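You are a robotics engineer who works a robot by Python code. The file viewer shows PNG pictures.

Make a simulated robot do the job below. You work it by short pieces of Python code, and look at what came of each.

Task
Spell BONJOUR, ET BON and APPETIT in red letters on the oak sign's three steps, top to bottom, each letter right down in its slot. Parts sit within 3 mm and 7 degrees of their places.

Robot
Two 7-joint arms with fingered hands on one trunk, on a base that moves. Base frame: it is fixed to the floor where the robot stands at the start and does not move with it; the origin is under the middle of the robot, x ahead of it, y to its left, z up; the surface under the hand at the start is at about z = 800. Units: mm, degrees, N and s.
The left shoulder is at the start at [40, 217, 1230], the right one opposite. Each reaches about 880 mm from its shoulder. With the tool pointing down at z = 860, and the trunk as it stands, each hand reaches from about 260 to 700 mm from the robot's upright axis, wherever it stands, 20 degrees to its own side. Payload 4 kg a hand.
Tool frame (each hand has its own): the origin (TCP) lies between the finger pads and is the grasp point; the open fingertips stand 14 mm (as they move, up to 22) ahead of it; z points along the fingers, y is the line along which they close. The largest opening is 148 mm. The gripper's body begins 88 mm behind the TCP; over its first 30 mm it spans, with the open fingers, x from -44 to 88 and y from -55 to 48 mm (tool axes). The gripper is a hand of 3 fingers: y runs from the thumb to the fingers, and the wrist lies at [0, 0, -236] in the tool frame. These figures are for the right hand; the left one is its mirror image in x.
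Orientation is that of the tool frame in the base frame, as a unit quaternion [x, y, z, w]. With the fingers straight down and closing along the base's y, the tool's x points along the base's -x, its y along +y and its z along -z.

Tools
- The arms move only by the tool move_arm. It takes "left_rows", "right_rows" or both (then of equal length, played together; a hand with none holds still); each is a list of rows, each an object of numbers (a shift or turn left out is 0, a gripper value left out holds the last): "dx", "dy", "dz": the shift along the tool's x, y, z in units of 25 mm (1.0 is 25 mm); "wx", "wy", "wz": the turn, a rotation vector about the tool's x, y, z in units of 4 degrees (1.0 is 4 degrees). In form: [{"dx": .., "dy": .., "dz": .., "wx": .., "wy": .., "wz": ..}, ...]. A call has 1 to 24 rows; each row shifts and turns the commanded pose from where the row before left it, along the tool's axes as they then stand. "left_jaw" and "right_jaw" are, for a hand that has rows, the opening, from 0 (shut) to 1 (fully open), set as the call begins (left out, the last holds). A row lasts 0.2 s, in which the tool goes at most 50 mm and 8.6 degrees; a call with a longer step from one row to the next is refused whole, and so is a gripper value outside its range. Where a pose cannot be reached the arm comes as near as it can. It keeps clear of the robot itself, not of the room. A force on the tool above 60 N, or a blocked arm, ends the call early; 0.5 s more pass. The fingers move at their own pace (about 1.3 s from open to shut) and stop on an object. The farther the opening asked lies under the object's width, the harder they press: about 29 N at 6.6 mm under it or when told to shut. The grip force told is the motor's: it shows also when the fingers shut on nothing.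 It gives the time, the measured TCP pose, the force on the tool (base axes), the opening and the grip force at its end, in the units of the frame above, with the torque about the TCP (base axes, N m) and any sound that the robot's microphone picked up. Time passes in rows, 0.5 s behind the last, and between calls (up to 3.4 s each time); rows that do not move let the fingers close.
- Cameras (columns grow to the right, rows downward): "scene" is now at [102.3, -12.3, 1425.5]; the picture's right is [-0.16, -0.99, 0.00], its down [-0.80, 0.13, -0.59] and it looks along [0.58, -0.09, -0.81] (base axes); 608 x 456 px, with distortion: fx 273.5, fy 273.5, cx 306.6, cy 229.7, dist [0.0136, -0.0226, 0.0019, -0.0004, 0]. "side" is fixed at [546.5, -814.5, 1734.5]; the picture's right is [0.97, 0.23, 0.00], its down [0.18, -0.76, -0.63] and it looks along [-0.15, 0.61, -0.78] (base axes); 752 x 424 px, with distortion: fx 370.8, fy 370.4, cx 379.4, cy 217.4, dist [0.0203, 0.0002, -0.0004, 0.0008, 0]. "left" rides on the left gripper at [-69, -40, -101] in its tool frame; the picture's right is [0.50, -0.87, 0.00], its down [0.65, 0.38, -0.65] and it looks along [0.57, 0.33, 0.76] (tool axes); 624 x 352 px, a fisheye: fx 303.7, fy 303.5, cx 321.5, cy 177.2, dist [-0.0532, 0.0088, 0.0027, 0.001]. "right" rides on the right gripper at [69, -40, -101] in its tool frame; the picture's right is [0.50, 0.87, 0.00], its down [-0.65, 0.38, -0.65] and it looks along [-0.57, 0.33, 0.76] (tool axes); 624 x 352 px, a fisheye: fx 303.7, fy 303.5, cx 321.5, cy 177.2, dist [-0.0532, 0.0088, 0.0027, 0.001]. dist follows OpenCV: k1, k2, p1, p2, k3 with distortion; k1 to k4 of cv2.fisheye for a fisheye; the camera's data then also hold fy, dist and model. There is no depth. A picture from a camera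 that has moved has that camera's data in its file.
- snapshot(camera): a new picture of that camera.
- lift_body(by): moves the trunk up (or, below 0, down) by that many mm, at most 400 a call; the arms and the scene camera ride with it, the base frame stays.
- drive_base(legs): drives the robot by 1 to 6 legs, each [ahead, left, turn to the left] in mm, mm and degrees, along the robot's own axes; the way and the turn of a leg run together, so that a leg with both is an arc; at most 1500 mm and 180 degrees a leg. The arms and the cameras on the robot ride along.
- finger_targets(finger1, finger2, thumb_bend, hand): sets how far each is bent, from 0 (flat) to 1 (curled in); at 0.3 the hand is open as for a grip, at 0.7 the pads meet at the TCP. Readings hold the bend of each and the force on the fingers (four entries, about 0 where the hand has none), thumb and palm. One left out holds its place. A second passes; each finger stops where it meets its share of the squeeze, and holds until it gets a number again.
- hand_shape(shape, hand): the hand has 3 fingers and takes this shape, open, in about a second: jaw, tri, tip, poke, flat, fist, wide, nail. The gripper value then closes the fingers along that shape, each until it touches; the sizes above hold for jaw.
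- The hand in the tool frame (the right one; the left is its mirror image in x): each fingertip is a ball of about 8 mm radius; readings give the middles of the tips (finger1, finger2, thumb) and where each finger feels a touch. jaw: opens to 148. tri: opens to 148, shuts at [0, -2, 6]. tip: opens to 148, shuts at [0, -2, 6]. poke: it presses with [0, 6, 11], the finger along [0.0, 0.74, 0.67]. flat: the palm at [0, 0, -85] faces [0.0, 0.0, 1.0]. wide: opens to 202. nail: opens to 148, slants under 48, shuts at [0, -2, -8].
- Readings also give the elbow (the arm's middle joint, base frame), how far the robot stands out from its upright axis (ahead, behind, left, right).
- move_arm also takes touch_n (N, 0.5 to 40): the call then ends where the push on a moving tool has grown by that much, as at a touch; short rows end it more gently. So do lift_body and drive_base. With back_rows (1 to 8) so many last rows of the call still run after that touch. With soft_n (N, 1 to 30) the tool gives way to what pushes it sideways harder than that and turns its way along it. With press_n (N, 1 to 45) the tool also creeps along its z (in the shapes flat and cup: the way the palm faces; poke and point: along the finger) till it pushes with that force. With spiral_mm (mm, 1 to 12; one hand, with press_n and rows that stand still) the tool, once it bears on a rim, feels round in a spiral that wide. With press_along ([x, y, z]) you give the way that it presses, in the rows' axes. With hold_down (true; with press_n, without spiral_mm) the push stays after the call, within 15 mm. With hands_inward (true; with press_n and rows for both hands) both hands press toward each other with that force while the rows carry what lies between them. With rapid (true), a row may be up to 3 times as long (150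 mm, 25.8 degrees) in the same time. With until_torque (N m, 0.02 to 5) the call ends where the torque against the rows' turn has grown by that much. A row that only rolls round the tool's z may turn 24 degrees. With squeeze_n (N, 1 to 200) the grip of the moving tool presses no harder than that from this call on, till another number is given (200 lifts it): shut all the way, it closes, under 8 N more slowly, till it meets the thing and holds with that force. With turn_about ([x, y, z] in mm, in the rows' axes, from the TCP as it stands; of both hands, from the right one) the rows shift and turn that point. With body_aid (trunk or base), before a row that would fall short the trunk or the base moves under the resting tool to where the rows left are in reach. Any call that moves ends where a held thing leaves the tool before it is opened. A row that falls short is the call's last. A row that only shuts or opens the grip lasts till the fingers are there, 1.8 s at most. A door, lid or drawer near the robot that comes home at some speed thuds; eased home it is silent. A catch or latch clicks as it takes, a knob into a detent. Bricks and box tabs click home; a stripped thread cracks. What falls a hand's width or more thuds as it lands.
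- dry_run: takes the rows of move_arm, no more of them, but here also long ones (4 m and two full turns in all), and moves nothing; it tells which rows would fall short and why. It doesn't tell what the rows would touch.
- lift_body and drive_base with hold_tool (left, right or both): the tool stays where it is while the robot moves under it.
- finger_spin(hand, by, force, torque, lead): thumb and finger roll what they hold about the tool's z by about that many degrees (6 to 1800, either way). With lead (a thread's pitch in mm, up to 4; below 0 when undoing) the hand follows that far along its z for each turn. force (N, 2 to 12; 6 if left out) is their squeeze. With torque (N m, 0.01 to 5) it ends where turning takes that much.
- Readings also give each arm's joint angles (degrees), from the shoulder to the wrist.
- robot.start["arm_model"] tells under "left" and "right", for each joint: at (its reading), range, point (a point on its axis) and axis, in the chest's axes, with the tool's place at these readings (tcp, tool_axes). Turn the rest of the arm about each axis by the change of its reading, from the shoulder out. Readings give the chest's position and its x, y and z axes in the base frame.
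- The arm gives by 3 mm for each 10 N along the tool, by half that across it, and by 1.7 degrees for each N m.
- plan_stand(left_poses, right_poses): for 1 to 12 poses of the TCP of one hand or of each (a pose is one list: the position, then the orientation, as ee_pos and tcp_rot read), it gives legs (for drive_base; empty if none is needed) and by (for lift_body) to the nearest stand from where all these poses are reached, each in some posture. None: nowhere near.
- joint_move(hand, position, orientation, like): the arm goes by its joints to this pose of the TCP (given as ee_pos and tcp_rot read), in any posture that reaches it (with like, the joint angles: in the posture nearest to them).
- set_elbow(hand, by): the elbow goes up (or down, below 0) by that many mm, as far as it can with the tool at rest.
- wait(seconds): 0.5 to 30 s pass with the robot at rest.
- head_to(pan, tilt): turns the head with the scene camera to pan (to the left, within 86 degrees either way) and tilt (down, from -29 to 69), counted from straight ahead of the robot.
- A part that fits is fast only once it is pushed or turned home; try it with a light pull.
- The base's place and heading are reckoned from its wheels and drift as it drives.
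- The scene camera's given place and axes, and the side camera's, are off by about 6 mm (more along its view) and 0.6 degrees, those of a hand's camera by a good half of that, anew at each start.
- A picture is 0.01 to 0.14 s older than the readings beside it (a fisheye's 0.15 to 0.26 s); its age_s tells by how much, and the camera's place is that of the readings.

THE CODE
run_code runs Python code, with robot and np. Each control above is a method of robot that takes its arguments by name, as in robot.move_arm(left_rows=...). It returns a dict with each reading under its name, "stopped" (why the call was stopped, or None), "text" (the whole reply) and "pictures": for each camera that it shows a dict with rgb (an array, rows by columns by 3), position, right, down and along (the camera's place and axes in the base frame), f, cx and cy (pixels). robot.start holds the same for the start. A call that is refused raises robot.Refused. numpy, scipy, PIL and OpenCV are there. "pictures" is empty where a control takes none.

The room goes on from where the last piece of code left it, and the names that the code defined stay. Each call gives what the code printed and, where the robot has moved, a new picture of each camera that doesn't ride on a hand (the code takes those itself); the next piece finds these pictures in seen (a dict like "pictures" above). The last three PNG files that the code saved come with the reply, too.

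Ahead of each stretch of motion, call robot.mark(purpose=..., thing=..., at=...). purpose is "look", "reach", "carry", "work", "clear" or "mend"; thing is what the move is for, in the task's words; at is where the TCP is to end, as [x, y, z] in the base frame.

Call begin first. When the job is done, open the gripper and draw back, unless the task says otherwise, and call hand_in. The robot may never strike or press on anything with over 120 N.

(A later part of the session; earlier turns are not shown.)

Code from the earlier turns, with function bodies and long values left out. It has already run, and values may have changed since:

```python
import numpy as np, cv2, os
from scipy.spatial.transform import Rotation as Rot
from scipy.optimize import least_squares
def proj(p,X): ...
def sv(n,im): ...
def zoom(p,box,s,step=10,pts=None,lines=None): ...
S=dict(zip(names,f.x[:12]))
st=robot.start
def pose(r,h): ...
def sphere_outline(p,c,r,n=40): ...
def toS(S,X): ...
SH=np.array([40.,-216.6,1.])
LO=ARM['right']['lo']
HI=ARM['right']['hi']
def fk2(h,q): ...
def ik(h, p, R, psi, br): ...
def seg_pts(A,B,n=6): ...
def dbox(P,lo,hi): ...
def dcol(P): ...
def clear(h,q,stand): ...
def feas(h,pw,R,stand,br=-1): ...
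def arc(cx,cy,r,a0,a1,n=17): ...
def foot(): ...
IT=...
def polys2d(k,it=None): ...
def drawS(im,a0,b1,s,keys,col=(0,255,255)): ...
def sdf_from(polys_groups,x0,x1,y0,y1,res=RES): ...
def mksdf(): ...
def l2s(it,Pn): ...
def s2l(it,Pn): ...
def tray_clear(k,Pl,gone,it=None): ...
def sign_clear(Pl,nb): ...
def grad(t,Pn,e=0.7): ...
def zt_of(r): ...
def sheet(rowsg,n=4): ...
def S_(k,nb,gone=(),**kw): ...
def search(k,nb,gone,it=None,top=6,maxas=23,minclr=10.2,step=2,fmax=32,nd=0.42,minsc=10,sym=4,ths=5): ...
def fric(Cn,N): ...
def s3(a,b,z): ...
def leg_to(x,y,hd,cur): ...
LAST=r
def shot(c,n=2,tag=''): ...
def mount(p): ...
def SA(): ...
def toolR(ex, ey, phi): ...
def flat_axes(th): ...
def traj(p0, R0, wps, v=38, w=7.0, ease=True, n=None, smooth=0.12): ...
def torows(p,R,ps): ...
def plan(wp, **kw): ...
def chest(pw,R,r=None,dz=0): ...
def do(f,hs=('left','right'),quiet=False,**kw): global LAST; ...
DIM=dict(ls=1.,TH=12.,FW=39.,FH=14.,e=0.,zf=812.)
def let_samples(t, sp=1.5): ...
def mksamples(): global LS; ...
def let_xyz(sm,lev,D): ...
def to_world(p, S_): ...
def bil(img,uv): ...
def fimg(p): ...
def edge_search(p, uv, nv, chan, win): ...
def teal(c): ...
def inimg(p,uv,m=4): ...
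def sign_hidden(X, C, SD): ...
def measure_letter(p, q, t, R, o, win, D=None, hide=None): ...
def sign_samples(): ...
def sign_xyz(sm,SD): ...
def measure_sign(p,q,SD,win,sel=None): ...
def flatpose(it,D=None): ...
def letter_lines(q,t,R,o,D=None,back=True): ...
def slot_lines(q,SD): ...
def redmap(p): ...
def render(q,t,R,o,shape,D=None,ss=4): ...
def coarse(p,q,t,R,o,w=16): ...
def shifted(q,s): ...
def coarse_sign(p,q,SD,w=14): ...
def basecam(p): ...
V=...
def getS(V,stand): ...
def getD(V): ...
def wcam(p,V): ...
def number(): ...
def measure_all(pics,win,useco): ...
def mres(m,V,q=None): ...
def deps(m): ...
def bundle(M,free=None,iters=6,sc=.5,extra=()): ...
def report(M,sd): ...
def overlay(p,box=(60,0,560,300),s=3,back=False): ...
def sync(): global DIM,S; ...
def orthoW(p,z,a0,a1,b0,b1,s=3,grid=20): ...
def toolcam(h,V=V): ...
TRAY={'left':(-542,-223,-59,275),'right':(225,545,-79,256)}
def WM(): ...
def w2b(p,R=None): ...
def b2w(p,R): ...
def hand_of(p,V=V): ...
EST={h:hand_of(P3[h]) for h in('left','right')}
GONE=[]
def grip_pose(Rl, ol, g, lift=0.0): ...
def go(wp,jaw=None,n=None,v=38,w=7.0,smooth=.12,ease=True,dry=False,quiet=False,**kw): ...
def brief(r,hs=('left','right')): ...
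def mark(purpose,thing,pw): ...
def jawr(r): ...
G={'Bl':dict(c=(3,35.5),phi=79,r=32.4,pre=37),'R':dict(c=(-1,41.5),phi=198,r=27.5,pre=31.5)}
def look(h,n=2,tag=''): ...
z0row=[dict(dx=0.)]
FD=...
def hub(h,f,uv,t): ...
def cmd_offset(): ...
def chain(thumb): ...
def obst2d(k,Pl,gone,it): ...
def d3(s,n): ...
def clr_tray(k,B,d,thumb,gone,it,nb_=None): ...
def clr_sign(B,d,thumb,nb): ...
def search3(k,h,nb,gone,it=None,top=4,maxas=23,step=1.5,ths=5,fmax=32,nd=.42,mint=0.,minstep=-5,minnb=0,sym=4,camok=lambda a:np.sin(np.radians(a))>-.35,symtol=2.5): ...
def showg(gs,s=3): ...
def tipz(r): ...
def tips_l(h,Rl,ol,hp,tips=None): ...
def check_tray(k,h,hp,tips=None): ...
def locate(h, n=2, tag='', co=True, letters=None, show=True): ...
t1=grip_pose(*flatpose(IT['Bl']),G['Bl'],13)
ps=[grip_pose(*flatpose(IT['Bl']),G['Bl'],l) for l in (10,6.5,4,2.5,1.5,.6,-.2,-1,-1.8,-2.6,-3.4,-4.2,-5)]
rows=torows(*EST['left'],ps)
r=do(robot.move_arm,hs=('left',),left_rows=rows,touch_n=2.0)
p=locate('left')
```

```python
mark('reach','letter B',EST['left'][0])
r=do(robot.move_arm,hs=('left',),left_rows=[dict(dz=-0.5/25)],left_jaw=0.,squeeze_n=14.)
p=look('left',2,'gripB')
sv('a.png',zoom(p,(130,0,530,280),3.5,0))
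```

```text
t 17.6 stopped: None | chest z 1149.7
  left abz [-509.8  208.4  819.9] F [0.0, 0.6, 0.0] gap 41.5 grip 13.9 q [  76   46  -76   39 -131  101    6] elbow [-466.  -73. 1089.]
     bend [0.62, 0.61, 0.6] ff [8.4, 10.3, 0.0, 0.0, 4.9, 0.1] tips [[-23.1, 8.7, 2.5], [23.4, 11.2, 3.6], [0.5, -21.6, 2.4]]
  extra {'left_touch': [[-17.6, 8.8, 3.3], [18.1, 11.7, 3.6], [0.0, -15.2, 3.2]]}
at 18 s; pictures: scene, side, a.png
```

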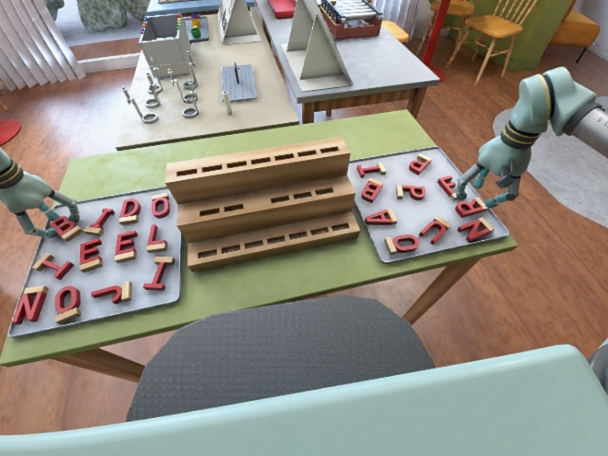

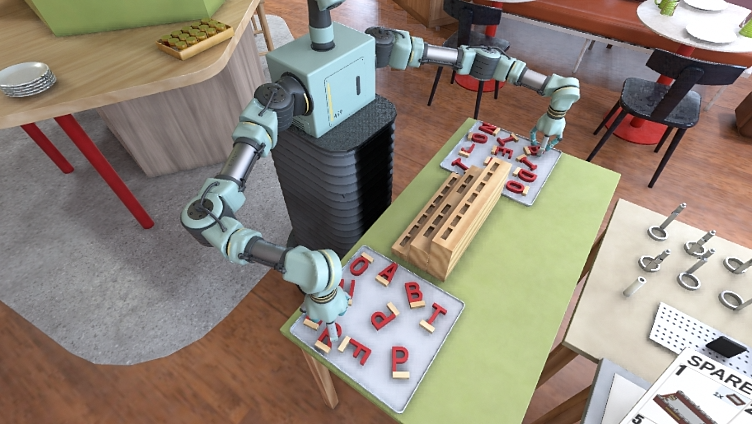

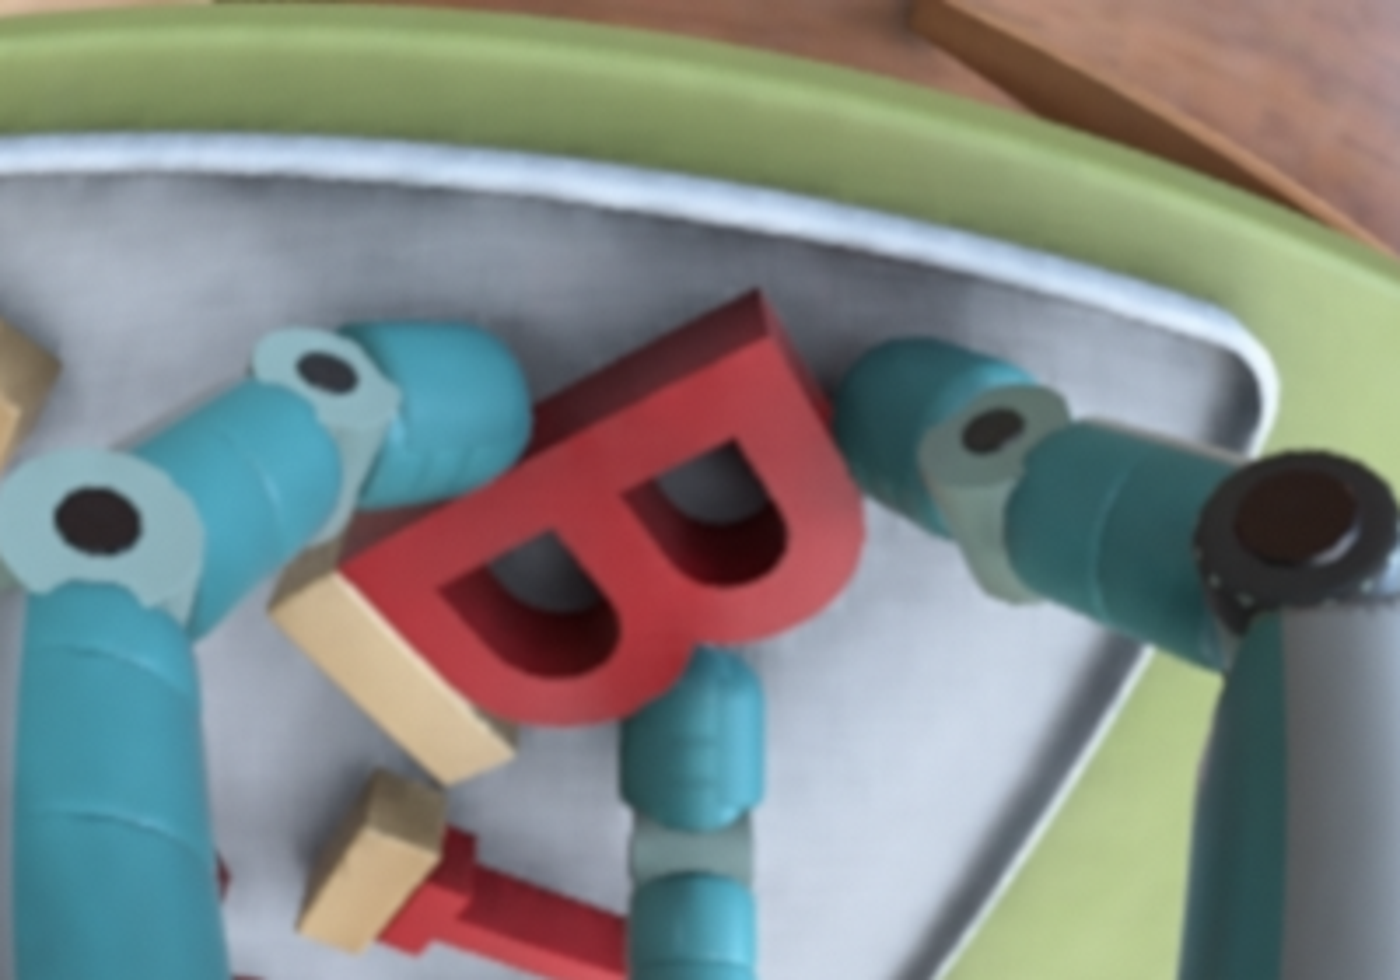

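```python
def fit_held(p,t,R0,o0,wins=(6,4,3,2,2),prior=(3,8),D=None,co=True):
    # letter pose in the tool frame
    q=toolcam(p['cam']); R,o=R0.copy(),o0.copy(); D=D or DIM
    for j,win in enumerate(wins):
        s=np.zeros(2)
        if j==0 and co:
            s,sc=coarse(p,q,t,R,o,w=24); s=np.zeros(2) if s is None else s
        m=measure_letter(p,shifted(q,s),t,R,o,win,D); Xl=let_xyz(m['sm'],m['lev'],D); ctr=np.array([0,30,0.])
        def f(x):
            Rn=R@Rot.from_rotvec(np.radians(x[3:])).as_matrix(); on=o+R@ctr+x[:3]-Rn@ctr
            return Rn,on,((proj(q,Xl@Rn.T+on)-m['uv'])*m['nv']).sum(1)
        def g(x):
            Rn,on,r_=f(x); return np.r_[r_/.4,((on+Rn@ctr)-(o0+R0@ctr))[2]/prior[0],np.degrees(Rot.from_matrix(R0.T@Rn).as_rotvec())[:2]/prior[1]]
        s_=least_squares(g,np.zeros(6),loss='cauchy',f_scale=1.5 if win<=2 else 4); R,o,r_=f(s_.x)
    return R,o,m,r_
def show_held(p,t,R,o,box=(130,0,530,280),s=3.5,extra=[],m=None):
    q=toolcam(p['cam']); return zoom(p,box,s,0,lines=letter_lines(q,t,R,o)+[sphere_outline(q,x,8) for x in p['tips']]+list(extra))
p=look('left',3,'gripB2'); print(p['age_s'])
Rl,ol=flatpose(IT['Bl']); t_,R_=EST['left']; R0_,o0_=R_.T@Rl,R_.T@(ol-t_)
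R0_=Rot.from_euler('z',10,degrees=True).as_matrix()@R0_; o0_=Rot.from_euler('z',10,degrees=True).as_matrix()@o0_
Rh_,oh_,m,r_=fit_held(p,'B',R0_,o0_,wins=(9,7,5,4,3,2,2)); print(len(r_),np.median(np.abs(r_)),Rh_,oh_)
print('tips in letter frame',(p['tips']-oh_)@Rh_,'touch',(np.array(LAST['left_touch'])-oh_)@Rh_)
sv('a.png',show_held(p,'B',Rh_,oh_))
d=robot.dry_run(left_rows=z0row); print(d['text'],cmd_offset())
```

```text
0.259
218 0.33357587865760663 [[ 1.   -0.01  0.02]
 [-0.01 -1.   -0.01]
 [ 0.02  0.01 -1.  ]] [-0.53 38.14  1.2 ]
tips in letter frame [[-22.37  29.59  -1.37]
 [ 24.13  26.82  -1.51]
 [  1.4   59.74  -0.34]] touch [[-16.85  29.47  -2.05]
 [ 18.83  26.35  -1.63]
 [  0.88  53.36  -1.24]]
every row is in reach
left fingertips at the last pose, as now bent (base frame): [[879.0, 386.0, 817.0], [891.0, 342.0, 816.0], [914.0, 373.0, 818.0]] {'left': array([-1.09,  1.51,  0.06]), 'right': array([ 0.26, -0.83, -0.97])}
at 18 s; pictures: scene, side, a.png
```

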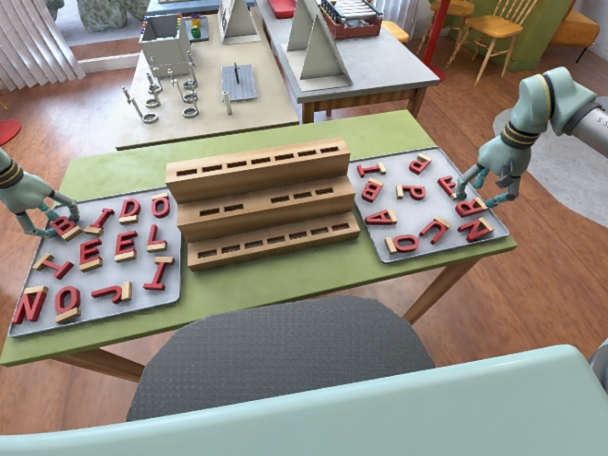

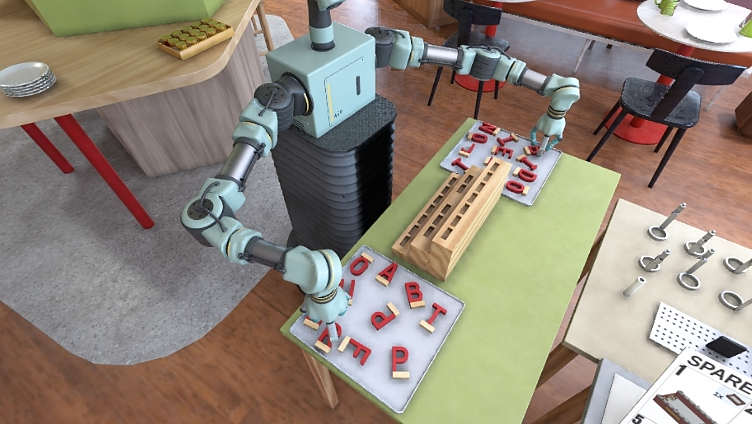

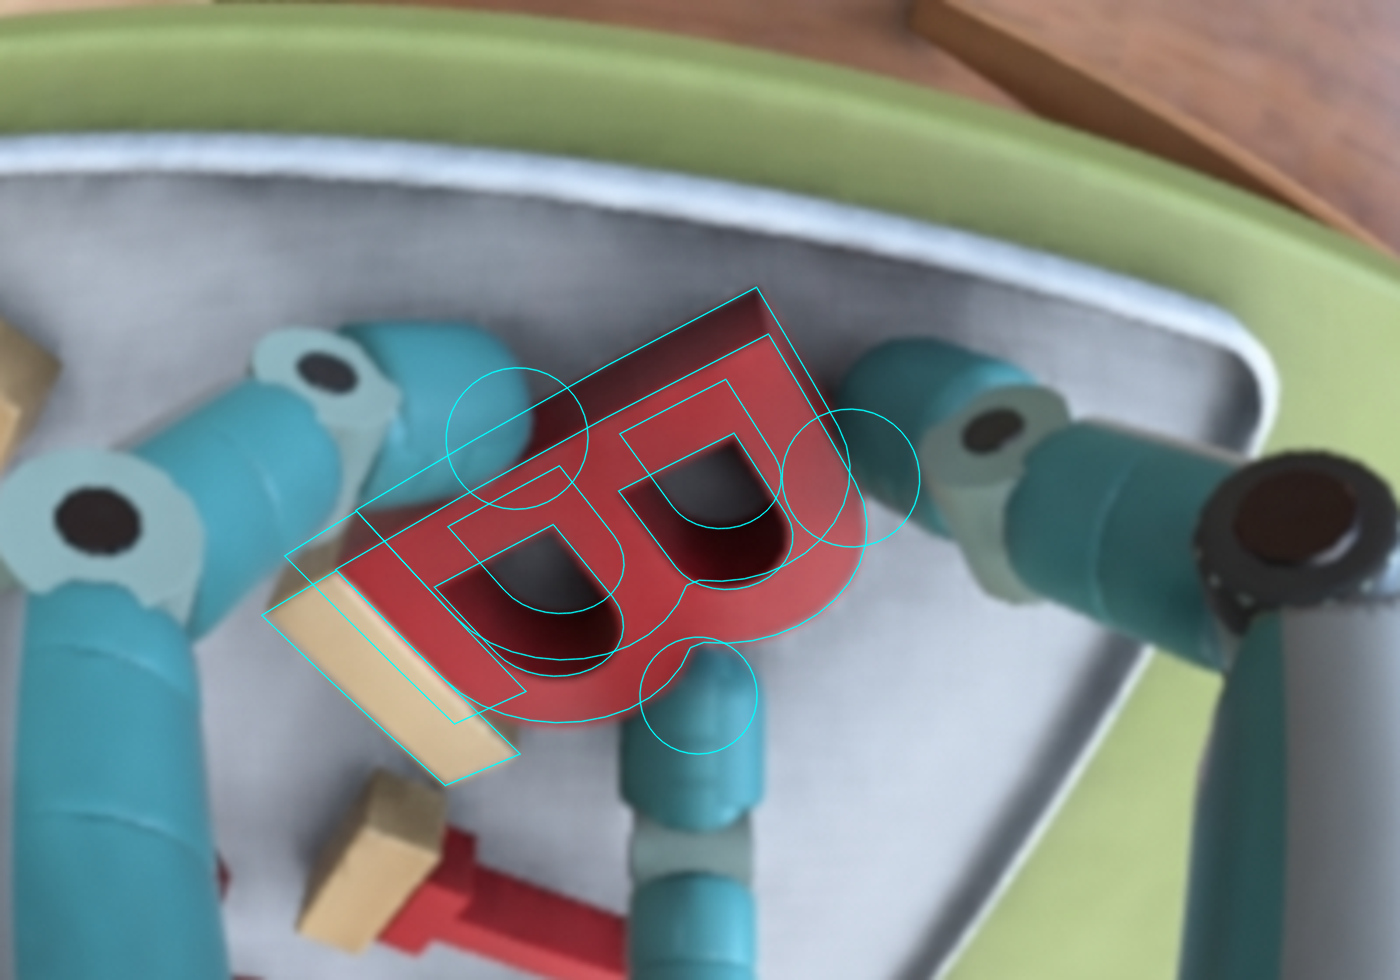

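```python
r=do(robot.wait,hs=('left',),seconds=0.5)
p=look('left',2,'gripB3'); print(p['age_s'])
Rh_,oh_,m,r_=fit_held(p,'B',Rh_,oh_,wins=(9,7,5,4,3,2,2)); print(len(r_),np.median(np.abs(r_)),Rh_,oh_)
print('tips in letter frame',(p['tips']-oh_)@Rh_,'touch',(np.array(LAST['left_touch'])-oh_)@Rh_)
sv('a.png',show_held(p,'B',Rh_,oh_))
```

```text
t 18.1 stopped: None | chest z 1149.7
  left abz [-509.9  208.3  819.9] F [-1.0, -0.1, -0.3] gap 37.9 grip 9.5 q [  76   46  -76   39 -131  101    6] elbow [-466.  -73. 1089.]
     bend [0.62, 0.61, 0.61] ff [7.8, 9.7, 0.0, 0.0, 2.5, 0.0] tips [[-22.1, 9.6, 4.4], [23.4, 11.2, 3.6], [-0.2, -21.2, 1.9]]
  extra {'left_mean force': [0.01, 0.14, -0.07], 'left_touch': [[-18.3, 9.9, 3.9], [17.8, 10.9, 4.1], [-0.1, -15.7, 3.0]], 'right_mean force': [0.13, 0.2, 0.46]}
0.237
187 0.34477738321199686 [[ 1.   -0.03  0.02]
 [-0.03 -1.    0.01]
 [ 0.02 -0.01 -1.  ]] [ 2.45 43.87  0.64]
tips in letter frame [[-23.54  34.88  -4.57]
 [ 21.88  32.07  -2.86]
 [ -0.87  65.11  -1.93]] touch [[-19.76  34.48  -3.99]
 [ 16.3   32.52  -3.47]
 [ -0.9   59.59  -2.98]]
at 18 s; pictures: scene, side, a.png
```

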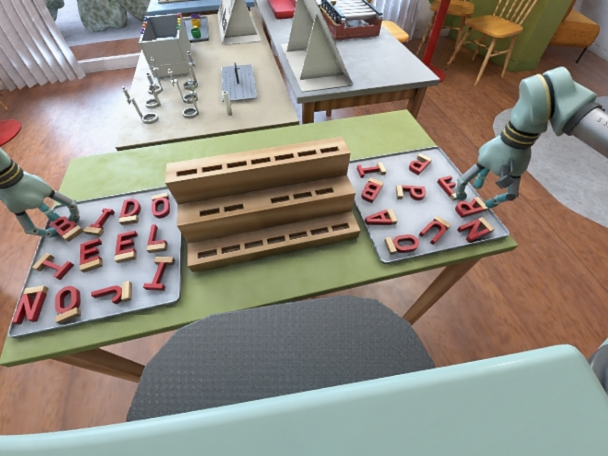

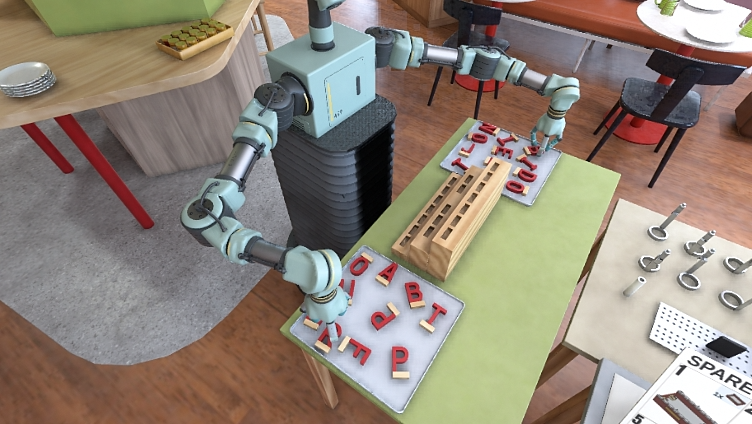

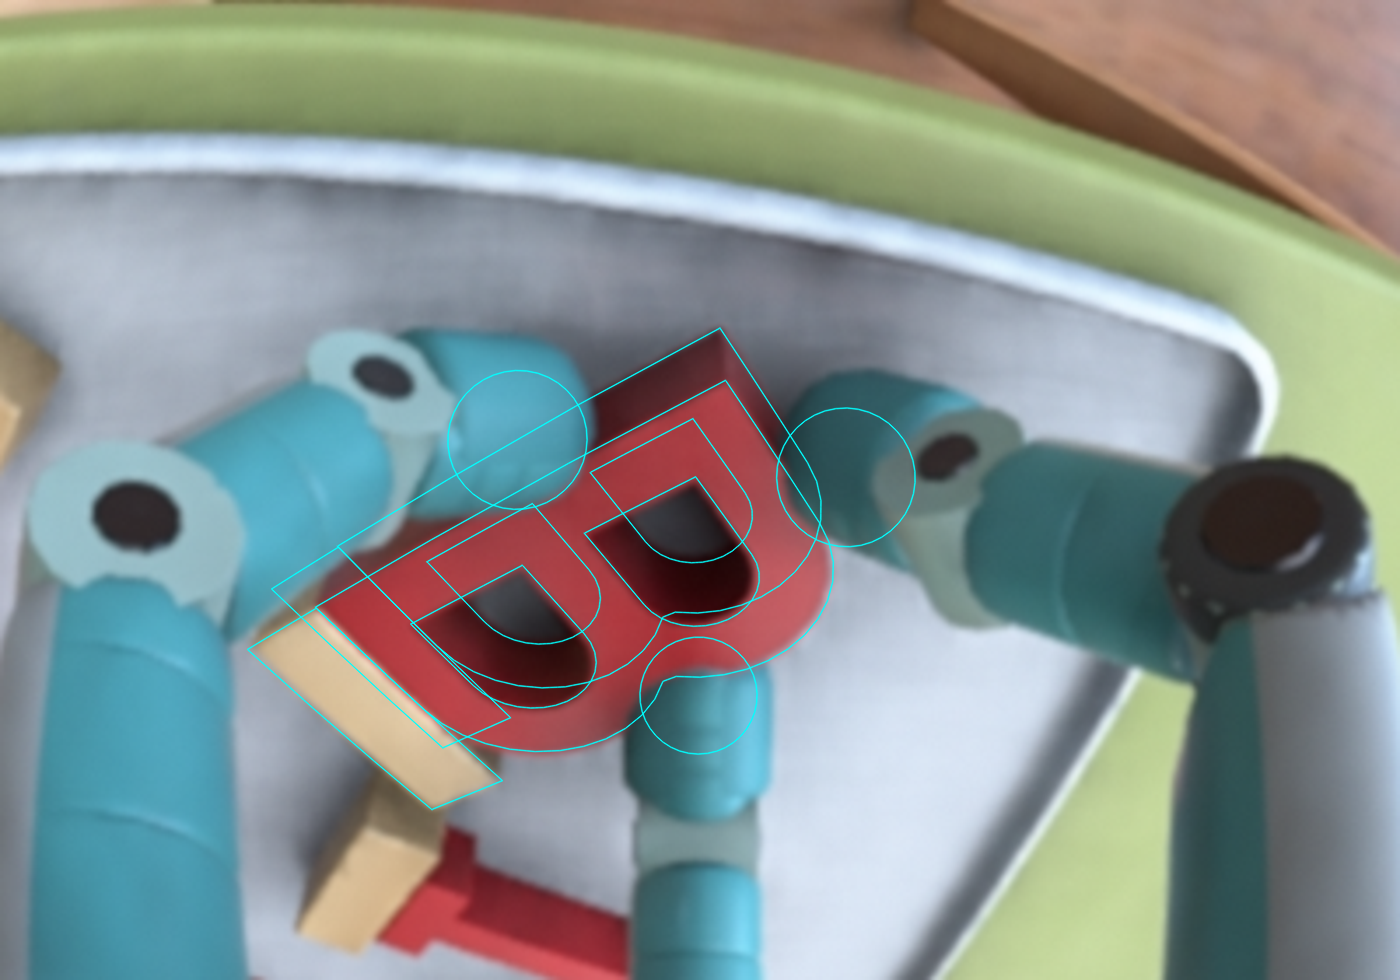

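```python
HELD={'left':('Bl',Rh_,oh_)}
RUP=np.array([[1,0,0],[0,0,-1],[0,1,0.]])   # letter x=a, y=z, n=-b
def slot_pose(step,pos,up=0.,front=0.):
    return RUP,np.array([pos*S['pitch'],step*S['D']+S['sb']-DIM['TH']/2-front,S['z0']+S['h1']+step*S['dh']+up])
def tcp_for(h,Rl,ol):
    k,Rh,oh=HELD[h]; R=Rl@Rh.T; return ol-R@oh,R
def w2c(p,R,r=None): return chest(*w2b(p,R),r=r)
def c2w(p,r=None):
    r=r or LAST; M,o=WM(); return (np.array(r['chest position'])+np.atleast_2d(p)@np.array(r['chest axes'])-o)@M.T
def arm_clear(h,q):
    p,R,E,W=fk2(h,q); S_=SH*[1,1 if h=='right' else -1,1]
    P_=np.vstack([seg_pts(S_+(E-S_)*.5,E,4),seg_pts(E,W,7),seg_pts(W,p-100*R[:,2],3)]); rad=np.r_[55,55,58,68,68,58,52,50,50,55,60,60,45,52]
    Pw=c2w(P_); zt_=S['z0']
    d=np.minimum.reduce([dbox(Pw,[-550,-112,zt_-40],[555,500,zt_+2]),dbox(Pw,[-550,-85,zt_],[-215,280,zt_+16]),dbox(Pw,[215,-85,zt_],[550,280,zt_+16])]+[dbox(Pw,[-195,60*i,zt_],[195,180,zt_+30+65*i+(62 if i==2 else 0)]) for i in range(3)])
    return round(float((dcol(P_)-rad).min())),round(float((d-rad).min()))
def postures(h,p,R,br=-1,psis=range(0,141,20)):
    for psi in psis:
        q=ik(h,*w2c(p,R),psi,br)
        if q is not None: print('  psi',psi,q.round(),'margin',np.minimum(q-LO,HI-q).min().round(),'clear',arm_clear(h,q))
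tp=tcp_for('left',*slot_pose(2,-3,0)); print(tp); postures('left',*tp)
up=(EST['left'][0]+[40,-50,170],EST['left'][1]); postures('left',*up,br=1,psis=(80,90))
pre=tcp_for('left',*slot_pose(2,-3,45,5))
qa=ik('left',*w2c(*up),82,1)
for psi in(40,70):
    qb=ik('left',*w2c(*pre),psi,-1); print(psi,qb.round())
    for s in np.linspace(0,1,11):
        q=qa+(qb-qa)*s; print('   ',c2w(fk2('left',q)[0])[0].round(),arm_clear('left',q))
```

```text
(array([-154.16,  134.58, 1005.31]), array([[ 1.  , -0.03,  0.02],
       [-0.02, -0.01,  1.  ],
       [-0.03, -1.  , -0.01]]))
  psi 0 [   9.   -2.  -14.  136.   -3.  -68. -151.] margin 8.0 clear (-36, 33)
  psi 20 [  15.   12.  -27.  136.   -7.  -79. -127.] margin 8.0 clear (31, 33)
  psi 40 [  25.   26.  -42.  136.   -5.  -92. -104.] margin 8.0 clear (40, 21)
  psi 60 [  39.   35.  -62.  136.    1. -106.  -81.] margin 8.0 clear (40, 33)
  psi 80 [  58.   40.  -86.  136.   12. -121.  -56.] margin 8.0 clear (40, 33)
  psi 100 [  79.   37. -111.  136.   28. -135.  -28.] margin 8.0 clear (40, 33)
  psi 120 [  95.   29. -132.  136.   47. -148.    1.] margin 8.0 clear (40, 33)
  psi 140 [ 106.   17. -148.  136.   64. -155.   29.] margin -1.0 clear (40, 33)
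  psi 80 [  93.   58.  -80.   70. -138.  127.   12.] margin 26.0 clear (187, 218)
  psi 90 [ 103.   58.  -97.   70. -125.  117.   18.] margin 39.0 clear (190, 218)
40 [  31.   24.  -41.  141.    5. -103. -104.]
    [-469.  157.  988.] (189, 218)
    [-368.  204.  963.] (177, 141)
    [-243.  223.  960.] (165, 44)
    [-124.  212.  990.] (152, -27)
    [ -37.  185. 1046.] (138, -5)
    [   3.  161. 1112.] (124, 17)
    [  -1.  152. 1163.] (110, 30)
    [ -33.  157. 1181.] (97, 56)
    [ -77.  162. 1160.] (85, 45)
    [-118.  156. 1111.] (74, 22)
    [-154.  130. 1050.] (40, 9)
70 [  54.   38.  -72.  141.   18. -122.  -67.]
    [-469.  157.  988.] (189, 218)
    [-383.  205.  968.] (182, 154)
    [-270.  230.  970.] (174, 70)
    [-160.  227. 1000.] (166, -1)
    [ -79.  208. 1052.] (158, 4)
    [ -38.  191. 1107.] (150, 27)
    [ -35.  184. 1145.] (141, 34)
    [ -57.  185. 1152.] (132, 41)
    [ -89.  181. 1128.] (119, 28)
    [-123.  163. 1088.] (78, 22)
    [-154.  130. 1050.] (40, 42)
at 18 s; pictures: none, as the robot has not moved
```

```python
def still(h,n=2): return {h+'_rows':[dict(dx=0.)]*n}
def go(wp,jaw=None,n=None,v=38,w=7.0,smooth=.12,ease=True,dry=False,quiet=False,rest=0,**kw):
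    N=n or max(len(traj(*EST[h],a,v=v,w=w,smooth=smooth,ease=ease)) for h,a in wp.items())
    T={h:traj(*EST[h],a,n=N,v=v,w=w,smooth=smooth,ease=ease) for h,a in wp.items()}
    rows={h+'_rows':torows(*EST[h],T[h]) for h in wp}
    if dry:
        if N>24: rows={h+'_rows':torows(*EST[h],traj(*EST[h],a,n=24,v=v,w=w,smooth=smooth,ease=False)) for h,a in wp.items()}
        return '; '.join(l for l in robot.dry_run(**rows)['text'].split('\n') if 'fingertips' not in l),N
    rows={k:x+[dict(dx=0.)]*rest for k,x in rows.items()}; N+=rest
    for i in range(0,N,24):
        a={k:x[i:i+24] for k,x in rows.items()}
        if jaw and i==0: a.update({h+'_jaw':float(j) for h,j in jaw.items()})
        r=do(robot.move_arm,hs=tuple(wp),quiet=True,**a,**kw)
        if r['stopped']: break
    if not quiet: brief(r,tuple(wp))
    for h in wp:
        m=b2w(*pose(r,h))
        if r['stopped'] or np.linalg.norm(m[0]-T[h][-1][0])>7: EST[h]=m; print('!!',h,r['stopped'],'off by',m[0]-T[h][-1][0])
        else: EST[h]=T[h][-1]
    return r
def brief(r,hs=('left','right')):
    print('t',r['t'],'stopped:',r['stopped'],'| chest z',r['chest position'][2])
    for h in hs:
        p_,R_=pose(r,h); print(' ',h,'abz',toS(S,p_)[0].round(1),'F',r.get(h+'_mean force',r[h+'_wrist_force']),'gap',r[h+'_finger_gap'],'grip',r[h+'_gripper_force'],'q',np.round(r[h+'_joint angles']).astype(int),'elbow',toS(S,np.array(r[h+'_elbow']))[0].round())
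        print('     ff',np.array(r[h+'_finger forces'])[[0,1,4]],'tips',r[h+'_fingertips'],'touch',r.get(h+'_touch'))
    ex=[k for k in r if k not in st and k!='pictures' and not any(s in k for s in('joints allow','mean force','_touch','stopped in'))]
    if ex: print('  extra',{k:r[k] for k in ex})
GONE.append('Bl')
p0,R0=EST['left']; wps=[(p0+[0,0,35],R0),(np.array([-440,165,1085.]),R0)]
print(go({'left':wps},dry=True))
mark('carry','letter B',tp[0])
r=go({'left':wps},v=32,smooth=.08)
p=look('left',2,'liftB')
Rh2,oh2,m,r_=fit_held(p,'B',Rh_,oh_); print(len(r_),np.median(np.abs(r_)),Rh2,oh2)
sv('a.png',np.hstack([zoom(p,(180,70,400,260),3.5,0),show_held(p,'B',Rh2,oh2,(180,70,400,260))]))
```

```text
('every row is in reach', 9)
t 21.5 stopped: None | chest z 1149.7
  left abz [-440.4  166.  1087.3] F [0.2, -0.5, -0.3] gap 37.3 grip 10.3 q [ 110   51  -92   63 -138  138    5] elbow [-495.  -98. 1238.]
     ff [ 9.5 11.2  0.4] tips [[-22.1, 13.1, 4.8], [21.7, 10.2, 4.6], [-0.2, -21.6, 3.3]] touch [[-18.4, 12.0, 4.7], [17.5, 10.7, 4.4], [-0.2, -14.0, 3.7]]
175 0.2841786992769675 [[ 1.   -0.1   0.  ]
 [-0.1  -1.   -0.01]
 [ 0.    0.01 -1.  ]] [ 4.62 45.01  1.01]
at 21 s; pictures: scene, side, a.png
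```

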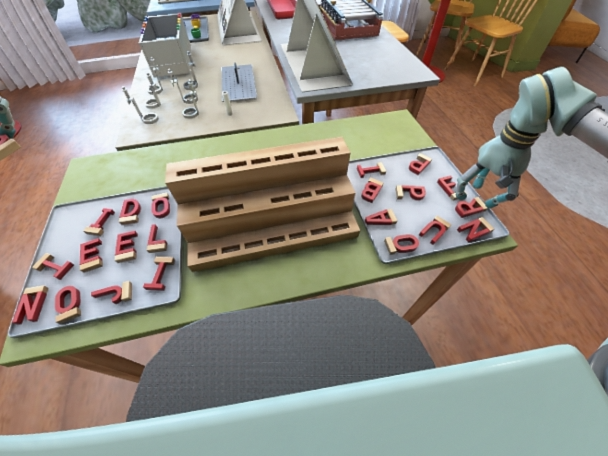

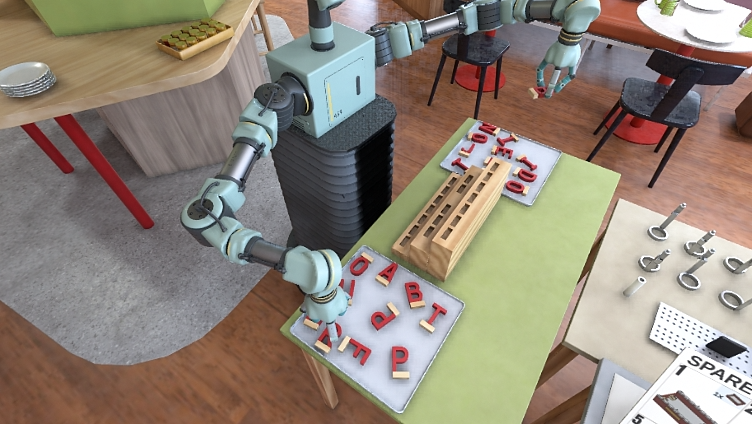

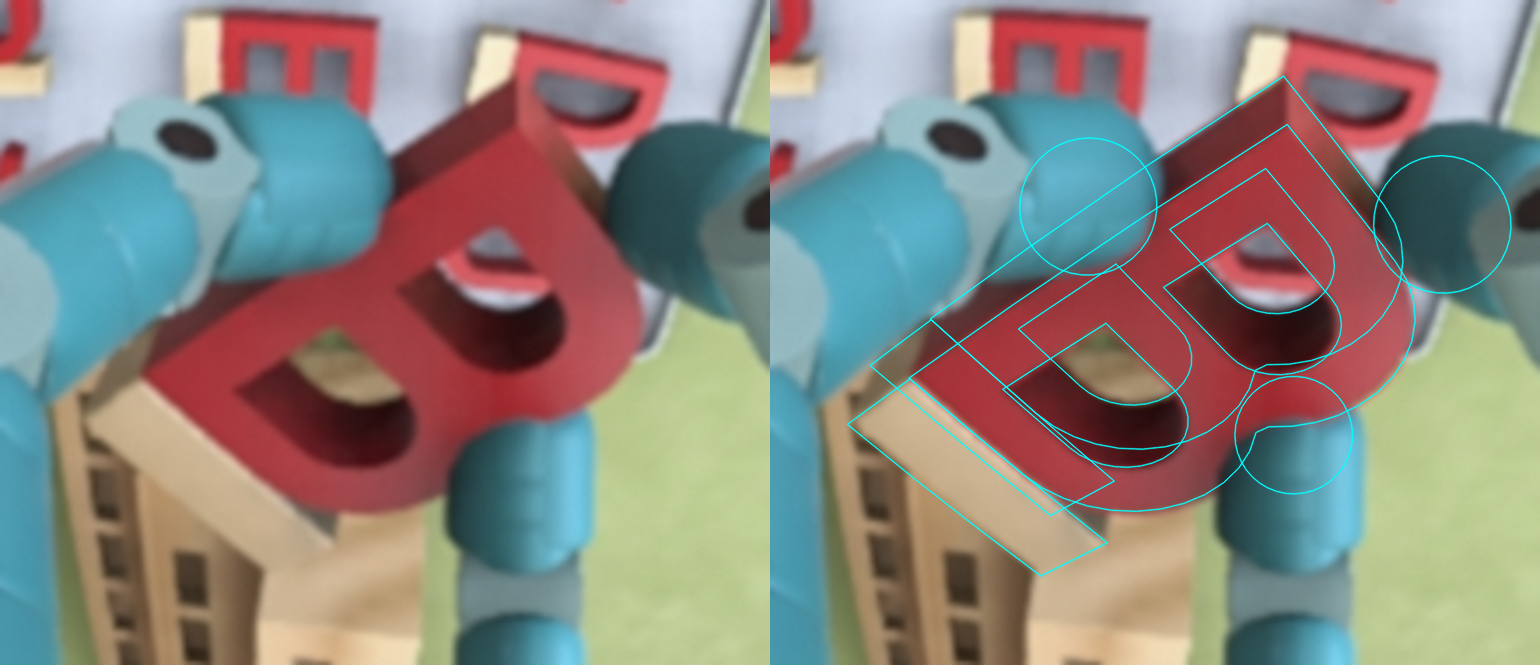

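```python
HELD['left']=('Bl',Rh2,oh2)
def jmove(h,hp,psi,br=-1):
    q=ik(h,*w2c(*hp),psi,br); pb,Rb=w2b(*hp); print('like',q.round())
    r=do(robot.joint_move,hs=(h,),hand=h,position=[float(v) for v in pb],orientation=[float(v) for v in Rot.from_matrix(Rb).as_quat()],like=[float(v) for v in q])
    EST[h]=b2w(*pose(r,h)); return r
mid=tcp_for('left',*slot_pose(2,-3,80,-15)); postures('left',*mid,psis=(40,60,70))
mark('carry','letter B',tp[0])
r=jmove('left',mid,58)
p=look('left',2,'overB')
Rh3,oh3,m,r_=fit_held(p,'B',Rh2,oh2); print(len(r_),np.median(np.abs(r_)),Rh3,oh3)
q=wcam(p,V); sv('a.png',show_held(p,'B',Rh3,oh3,(0,0,624,352),2.5,extra=slot_lines(q,S)))
```

```text
psi 40 [  38.   23.  -40.  139.   11. -107. -108.] margin 5.0 clear (62, 14)
  psi 60 [  51.   33.  -59.  139.   19. -118.  -84.] margin 5.0 clear (69, 43)
  psi 70 [  60.   37.  -70.  139.   24. -123.  -72.] margin 5.0 clear (69, 43)
like [  50.   32.  -56.  139.   18. -117.  -87.]
Traceback (most recent call last):
  File "code39", line 9, in <module>
    r=jmove('left',mid,58)
  File "code39", line 5, in jmove
    r=do(robot.joint_move,hs=(h,),hand=h,position=[float(v) for v in pb],orientation=[float(v) for v in Rot.from_matrix(Rb).as_quat()],like=[float(v) for v in q])
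  File "code19", line 12, in do
    r=f(**kw); LAST=r
Refused: it found no way there; nothing moved
at 21 s; pictures: scene, side
```

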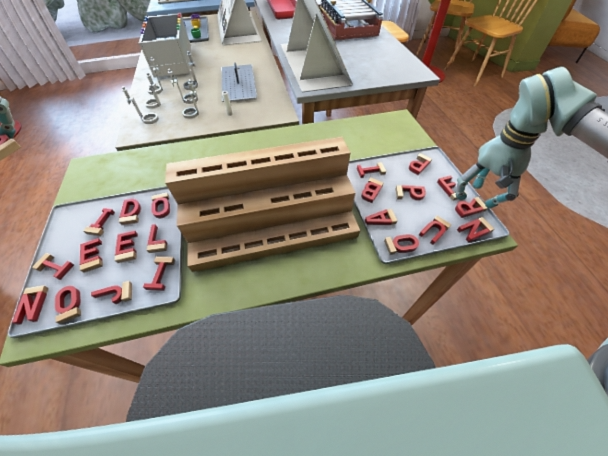

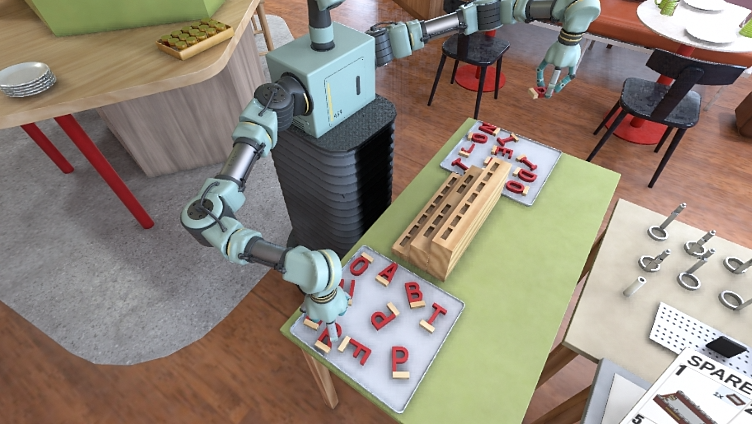

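```python
def jpath(h,qa,qb,n=21):
    Q=qa+(qb-qa)*np.linspace(0,1,n)[:,None]; X=c2w(np.array([fk2(h,q)[0] for q in Q])); d=X[-1]-X[0]
    s=np.clip((X-X[0])@d/(d@d),0,1); dev=np.linalg.norm(X-X[0]-s[:,None]*d,axis=1).max()
    return dev,min(X[0,2],X[-1,2])-X[:,2].min(),X
qa=np.array(LAST['left_joint angles']); qb=ik('left',*w2c(*mid),58,-1); print(jpath('left',qa,qb)[:2])
def find_switch(h,qa,goal,psi_b=60,seed=0):
    qb=ik(h,*w2c(*goal),psi_b,-1); best=[]; rng=np.random.default_rng(seed)
    for i in range(2500):
        s=rng.uniform(.6,1); qm=qa+(qb-qa)*s+rng.normal(0,1,7)*[15,15,20,15,25,15,20]
        if qm[5]>-45 or (qm<LO+8).any() or (qm>HI-8).any(): continue
        dev,sink,X=jpath(h,qa,qm,11)
        if dev>165 or sink>35 or X[:,2].min()<1040: continue
        pm,Rm,_,_=fk2(h,qm); pg,Rg=w2c(*goal)
        cost=np.linalg.norm(np.diff(X,axis=0),axis=1).sum()+np.linalg.norm(pm-pg)+4*np.degrees(Rot.from_matrix(Rm.T@Rg).magnitude())+np.abs(qm-qb).sum()*.5
        best.append((cost,dev,sink,qm,X))
    best.sort(key=lambda a:a[0]); return best
best=find_switch('left',qa,mid)
for c,dev,sink,qm,X in best[:5]: print(round(c),round(dev),round(sink),qm.round(),X[[0,3,5,7,10]].round().tolist(),arm_clear('left',qm))
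```

```text
(np.float64(201.90919020527227), np.float64(43.55910223744263))
838 109 31 [ 90.  50. -99. 120.  13. -72. -46.] [[-440.0, 166.0, 1088.0], [-248.0, 242.0, 1061.0], [-119.0, 239.0, 1111.0], [-85.0, 243.0, 1161.0], [-168.0, 248.0, 1090.0]] (168, 19)
854 159 28 [ 67.  36. -68. 123.  25. -97. -87.] [[-440.0, 166.0, 1088.0], [-168.0, 249.0, 1079.0], [-33.0, 229.0, 1172.0], [-34.0, 239.0, 1225.0], [-119.0, 227.0, 1092.0]] (115, 24)
861 135 21 [  79.   32.  -83.  123.   23. -107.  -71.] [[-440.0, 166.0, 1088.0], [-165.0, 258.0, 1086.0], [-17.0, 232.0, 1176.0], [-5.0, 232.0, 1232.0], [-88.0, 214.0, 1128.0]] (121, 46)
873 149 29 [  63.   35.  -62.  134.   24. -101.  -86.] [[-440.0, 166.0, 1088.0], [-145.0, 235.0, 1079.0], [-5.0, 190.0, 1182.0], [-10.0, 184.0, 1246.0], [-98.0, 170.0, 1126.0]] (108, 59)
874 128 31 [  82.   35.  -94.  112.   14. -101.  -75.] [[-440.0, 166.0, 1088.0], [-208.0, 275.0, 1065.0], [-66.0, 276.0, 1131.0], [-46.0, 285.0, 1180.0], [-140.0, 269.0, 1094.0]] (130, 7)
at 21 s; pictures: none, as the robot has not moved
```

```python
for fr,da,psi in [(-15,0,75),(-45,0,75),(-45,20,70),(-70,0,70)]:
    Rl,ol=slot_pose(2,-3,85,fr); m_=tcp_for('left',Rl,ol+[da,0,0]); qb=ik('left',*w2c(*m_),psi,-1); print(fr,da,psi,qb.round(),np.round(jpath('left',qa,qb)[:2]),arm_clear('left',qb))
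Rl,ol=slot_pose(2,-3,85,-45); mid=tcp_for('left',Rl,ol+[10,0,0])
r=jmove('left',mid,75)
p=look('left',2,'overB')
Rh3,oh3,m,r_=fit_held(p,'B',Rh2,oh2); print(len(r_),np.median(np.abs(r_)),Rh3,oh3)
q=wcam(p,V); sv('a.png',show_held(p,'B',Rh3,oh3,(0,0,624,352),2.5,extra=slot_lines(q,S)))
```

```text
-15 0 75 [  66.   38.  -75.  139.   28. -126.  -65.] [188.  35.] (71, 46)
-45 0 75 [  66.   38.  -74.  133.   24. -117.  -69.] [177.  34.] (97, 27)
-45 20 70 [  63.   34.  -70.  132.   23. -118.  -73.] [178.  35.] (95, 27)
-70 0 70 [  62.   37.  -68.  128.   19. -108.  -78.] [174.  35.] (113, 17)
like [  67.   37.  -75.  132.   25. -119.  -68.]
Traceback (most recent call last):
  File "code41", line 5, in <module>
    r=jmove('left',mid,75)
  File "code39", line 5, in jmove
    r=do(robot.joint_move,hs=(h,),hand=h,position=[float(v) for v in pb],orientation=[float(v) for v in Rot.from_matrix(Rb).as_quat()],like=[float(v) for v in q])
  File "code19", line 12, in do
    r=f(**kw); LAST=r
Refused: it found no way there; nothing moved
at 21 s; pictures: scene, side
```

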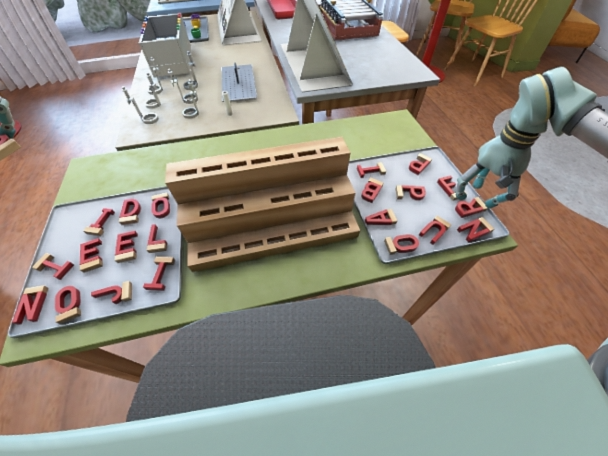

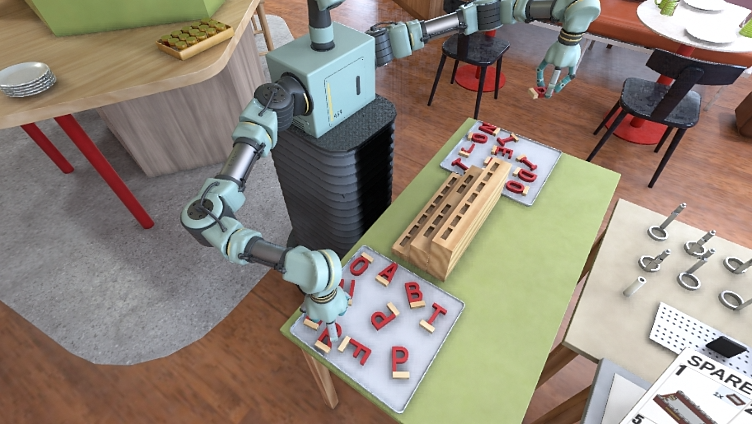

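```python
from scipy.optimize import minimize
def jpath(h,qa,qb,n=11):
    s=np.linspace(0,1,n)[:,None]; Q=qa+(qb-qa)*s; X=c2w(np.array([fk2(h,q)[0] for q in Q]))
    return np.linalg.norm(X-(X[0]+s*(X[-1]-X[0])),axis=1).max(),min(X[0,2],X[-1,2])-X[:,2].min(),X
def find_switch(h,qa,goal,lim,q6max=-40,psi_b=65):
    qb=ik(h,*w2c(*goal),psi_b,-1); pg,Rg=w2c(*goal)
    def cost(qm):
        dev,sink,X=jpath(h,qa,qm,9); pm,Rm,_,_=fk2(h,qm)
        return (np.linalg.norm(np.diff(X,axis=0),axis=1).sum()+np.linalg.norm(pm-pg)+4*np.degrees(Rot.from_matrix(Rm.T@Rg).magnitude())+np.linalg.norm(qm-qb)
            +.5*max(dev-lim,0)**2+.5*max(sink-30,0)**2+.5*max(1060-X[:,2].min(),0)**2+max(qm[5]-q6max,0)**2+(np.maximum(LO+10-qm,0)**2+np.maximum(qm-HI+10,0)**2).sum())
    s=minimize(cost,qa+(qb-qa)*.75,method='Powell',options=dict(maxfev=2500)); return s.x,s.fun
goal=tcp_for('left',*slot_pose(2,-3,50,0)); CAND=[]
for lim in(185,150,120):
    qm,c=find_switch('left',qa,goal,lim); dev,sink,X=jpath('left',qa,qm); pm,Rm,E_,W_=fk2('left',qm)
    Rw=WM()[0]@np.array(LAST['chest axes']).T@Rm; CAND.append((qm,X[-1],Rw))
    print(lim,round(c),qm.round(),round(dev),round(sink),X[[0,3,5,7,10]].round().tolist(),'tool z',Rw[:,2].round(2),'left to turn',np.degrees(Rot.from_matrix(Rw.T@goal[1]).magnitude()).round(),arm_clear('left',qm))
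```

```text
185 708 [ 114.   70. -125.  132.   -1.  -41.  -69.] 127 31 [[-440.0, 166.0, 1088.0], [-319.0, 204.0, 1057.0], [-215.0, 186.0, 1076.0], [-165.0, 166.0, 1114.0], [-218.0, 155.0, 1097.0]] tool z [ 0.5   0.86 -0.12] left to turn 31.0 (202, 71)
150 702 [ 124.   71. -137.  132.   -7.  -40.  -61.] 115 29 [[-440.0, 166.0, 1088.0], [-341.0, 206.0, 1059.0], [-245.0, 192.0, 1069.0], [-194.0, 171.0, 1102.0], [-246.0, 154.0, 1096.0]] tool z [ 0.48  0.87 -0.11] left to turn 29.0 (211, 87)
120 702 [ 124.   74. -137.  132.   -8.  -40.  -63.] 113 29 [[-440.0, 166.0, 1088.0], [-349.0, 205.0, 1059.0], [-257.0, 193.0, 1070.0], [-210.0, 173.0, 1104.0], [-265.0, 155.0, 1098.0]] tool z [ 0.44  0.89 -0.09] left to turn 27.0 (214, 100)
at 21 s; pictures: none, as the robot has not moved
```

```python
def jmove_q(h,qm):
    pm,Rm,_,_=fk2(h,qm); M_=np.array(LAST['chest axes']).T; pb=np.array(LAST['chest position'])+M_@pm; Rb=M_@Rm
    r=do(robot.joint_move,hs=(h,),hand=h,position=[float(v) for v in pb],orientation=[float(v) for v in Rot.from_matrix(Rb).as_quat()],like=[float(v) for v in qm])
    EST[h]=b2w(*pose(r,h)); return r
for qm,_,_ in CAND:
    try:
        r=jmove_q('left',qm); break
    except robot.Refused as e: print('refused',e)
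else: raise SystemExit
p=look('left',2,'overB')
Rh3,oh3,m,r_=fit_held(p,'B',Rh2,oh2); print(len(r_),np.median(np.abs(r_)),Rh3,oh3)
q=wcam(p,V); sv('a.png',show_held(p,'B',Rh3,oh3,(0,0,624,352),2.5,extra=slot_lines(q,S)))
```

```text
refused it found no way there; nothing moved
refused it found no way there; nothing moved
refused it found no way there; nothing moved
Traceback (most recent call last):
  File "code43", line 10, in <module>
    else: raise SystemExit
          ^^^^^^^^^^^^^^^^
SystemExit
at 21 s; pictures: scene, side
```

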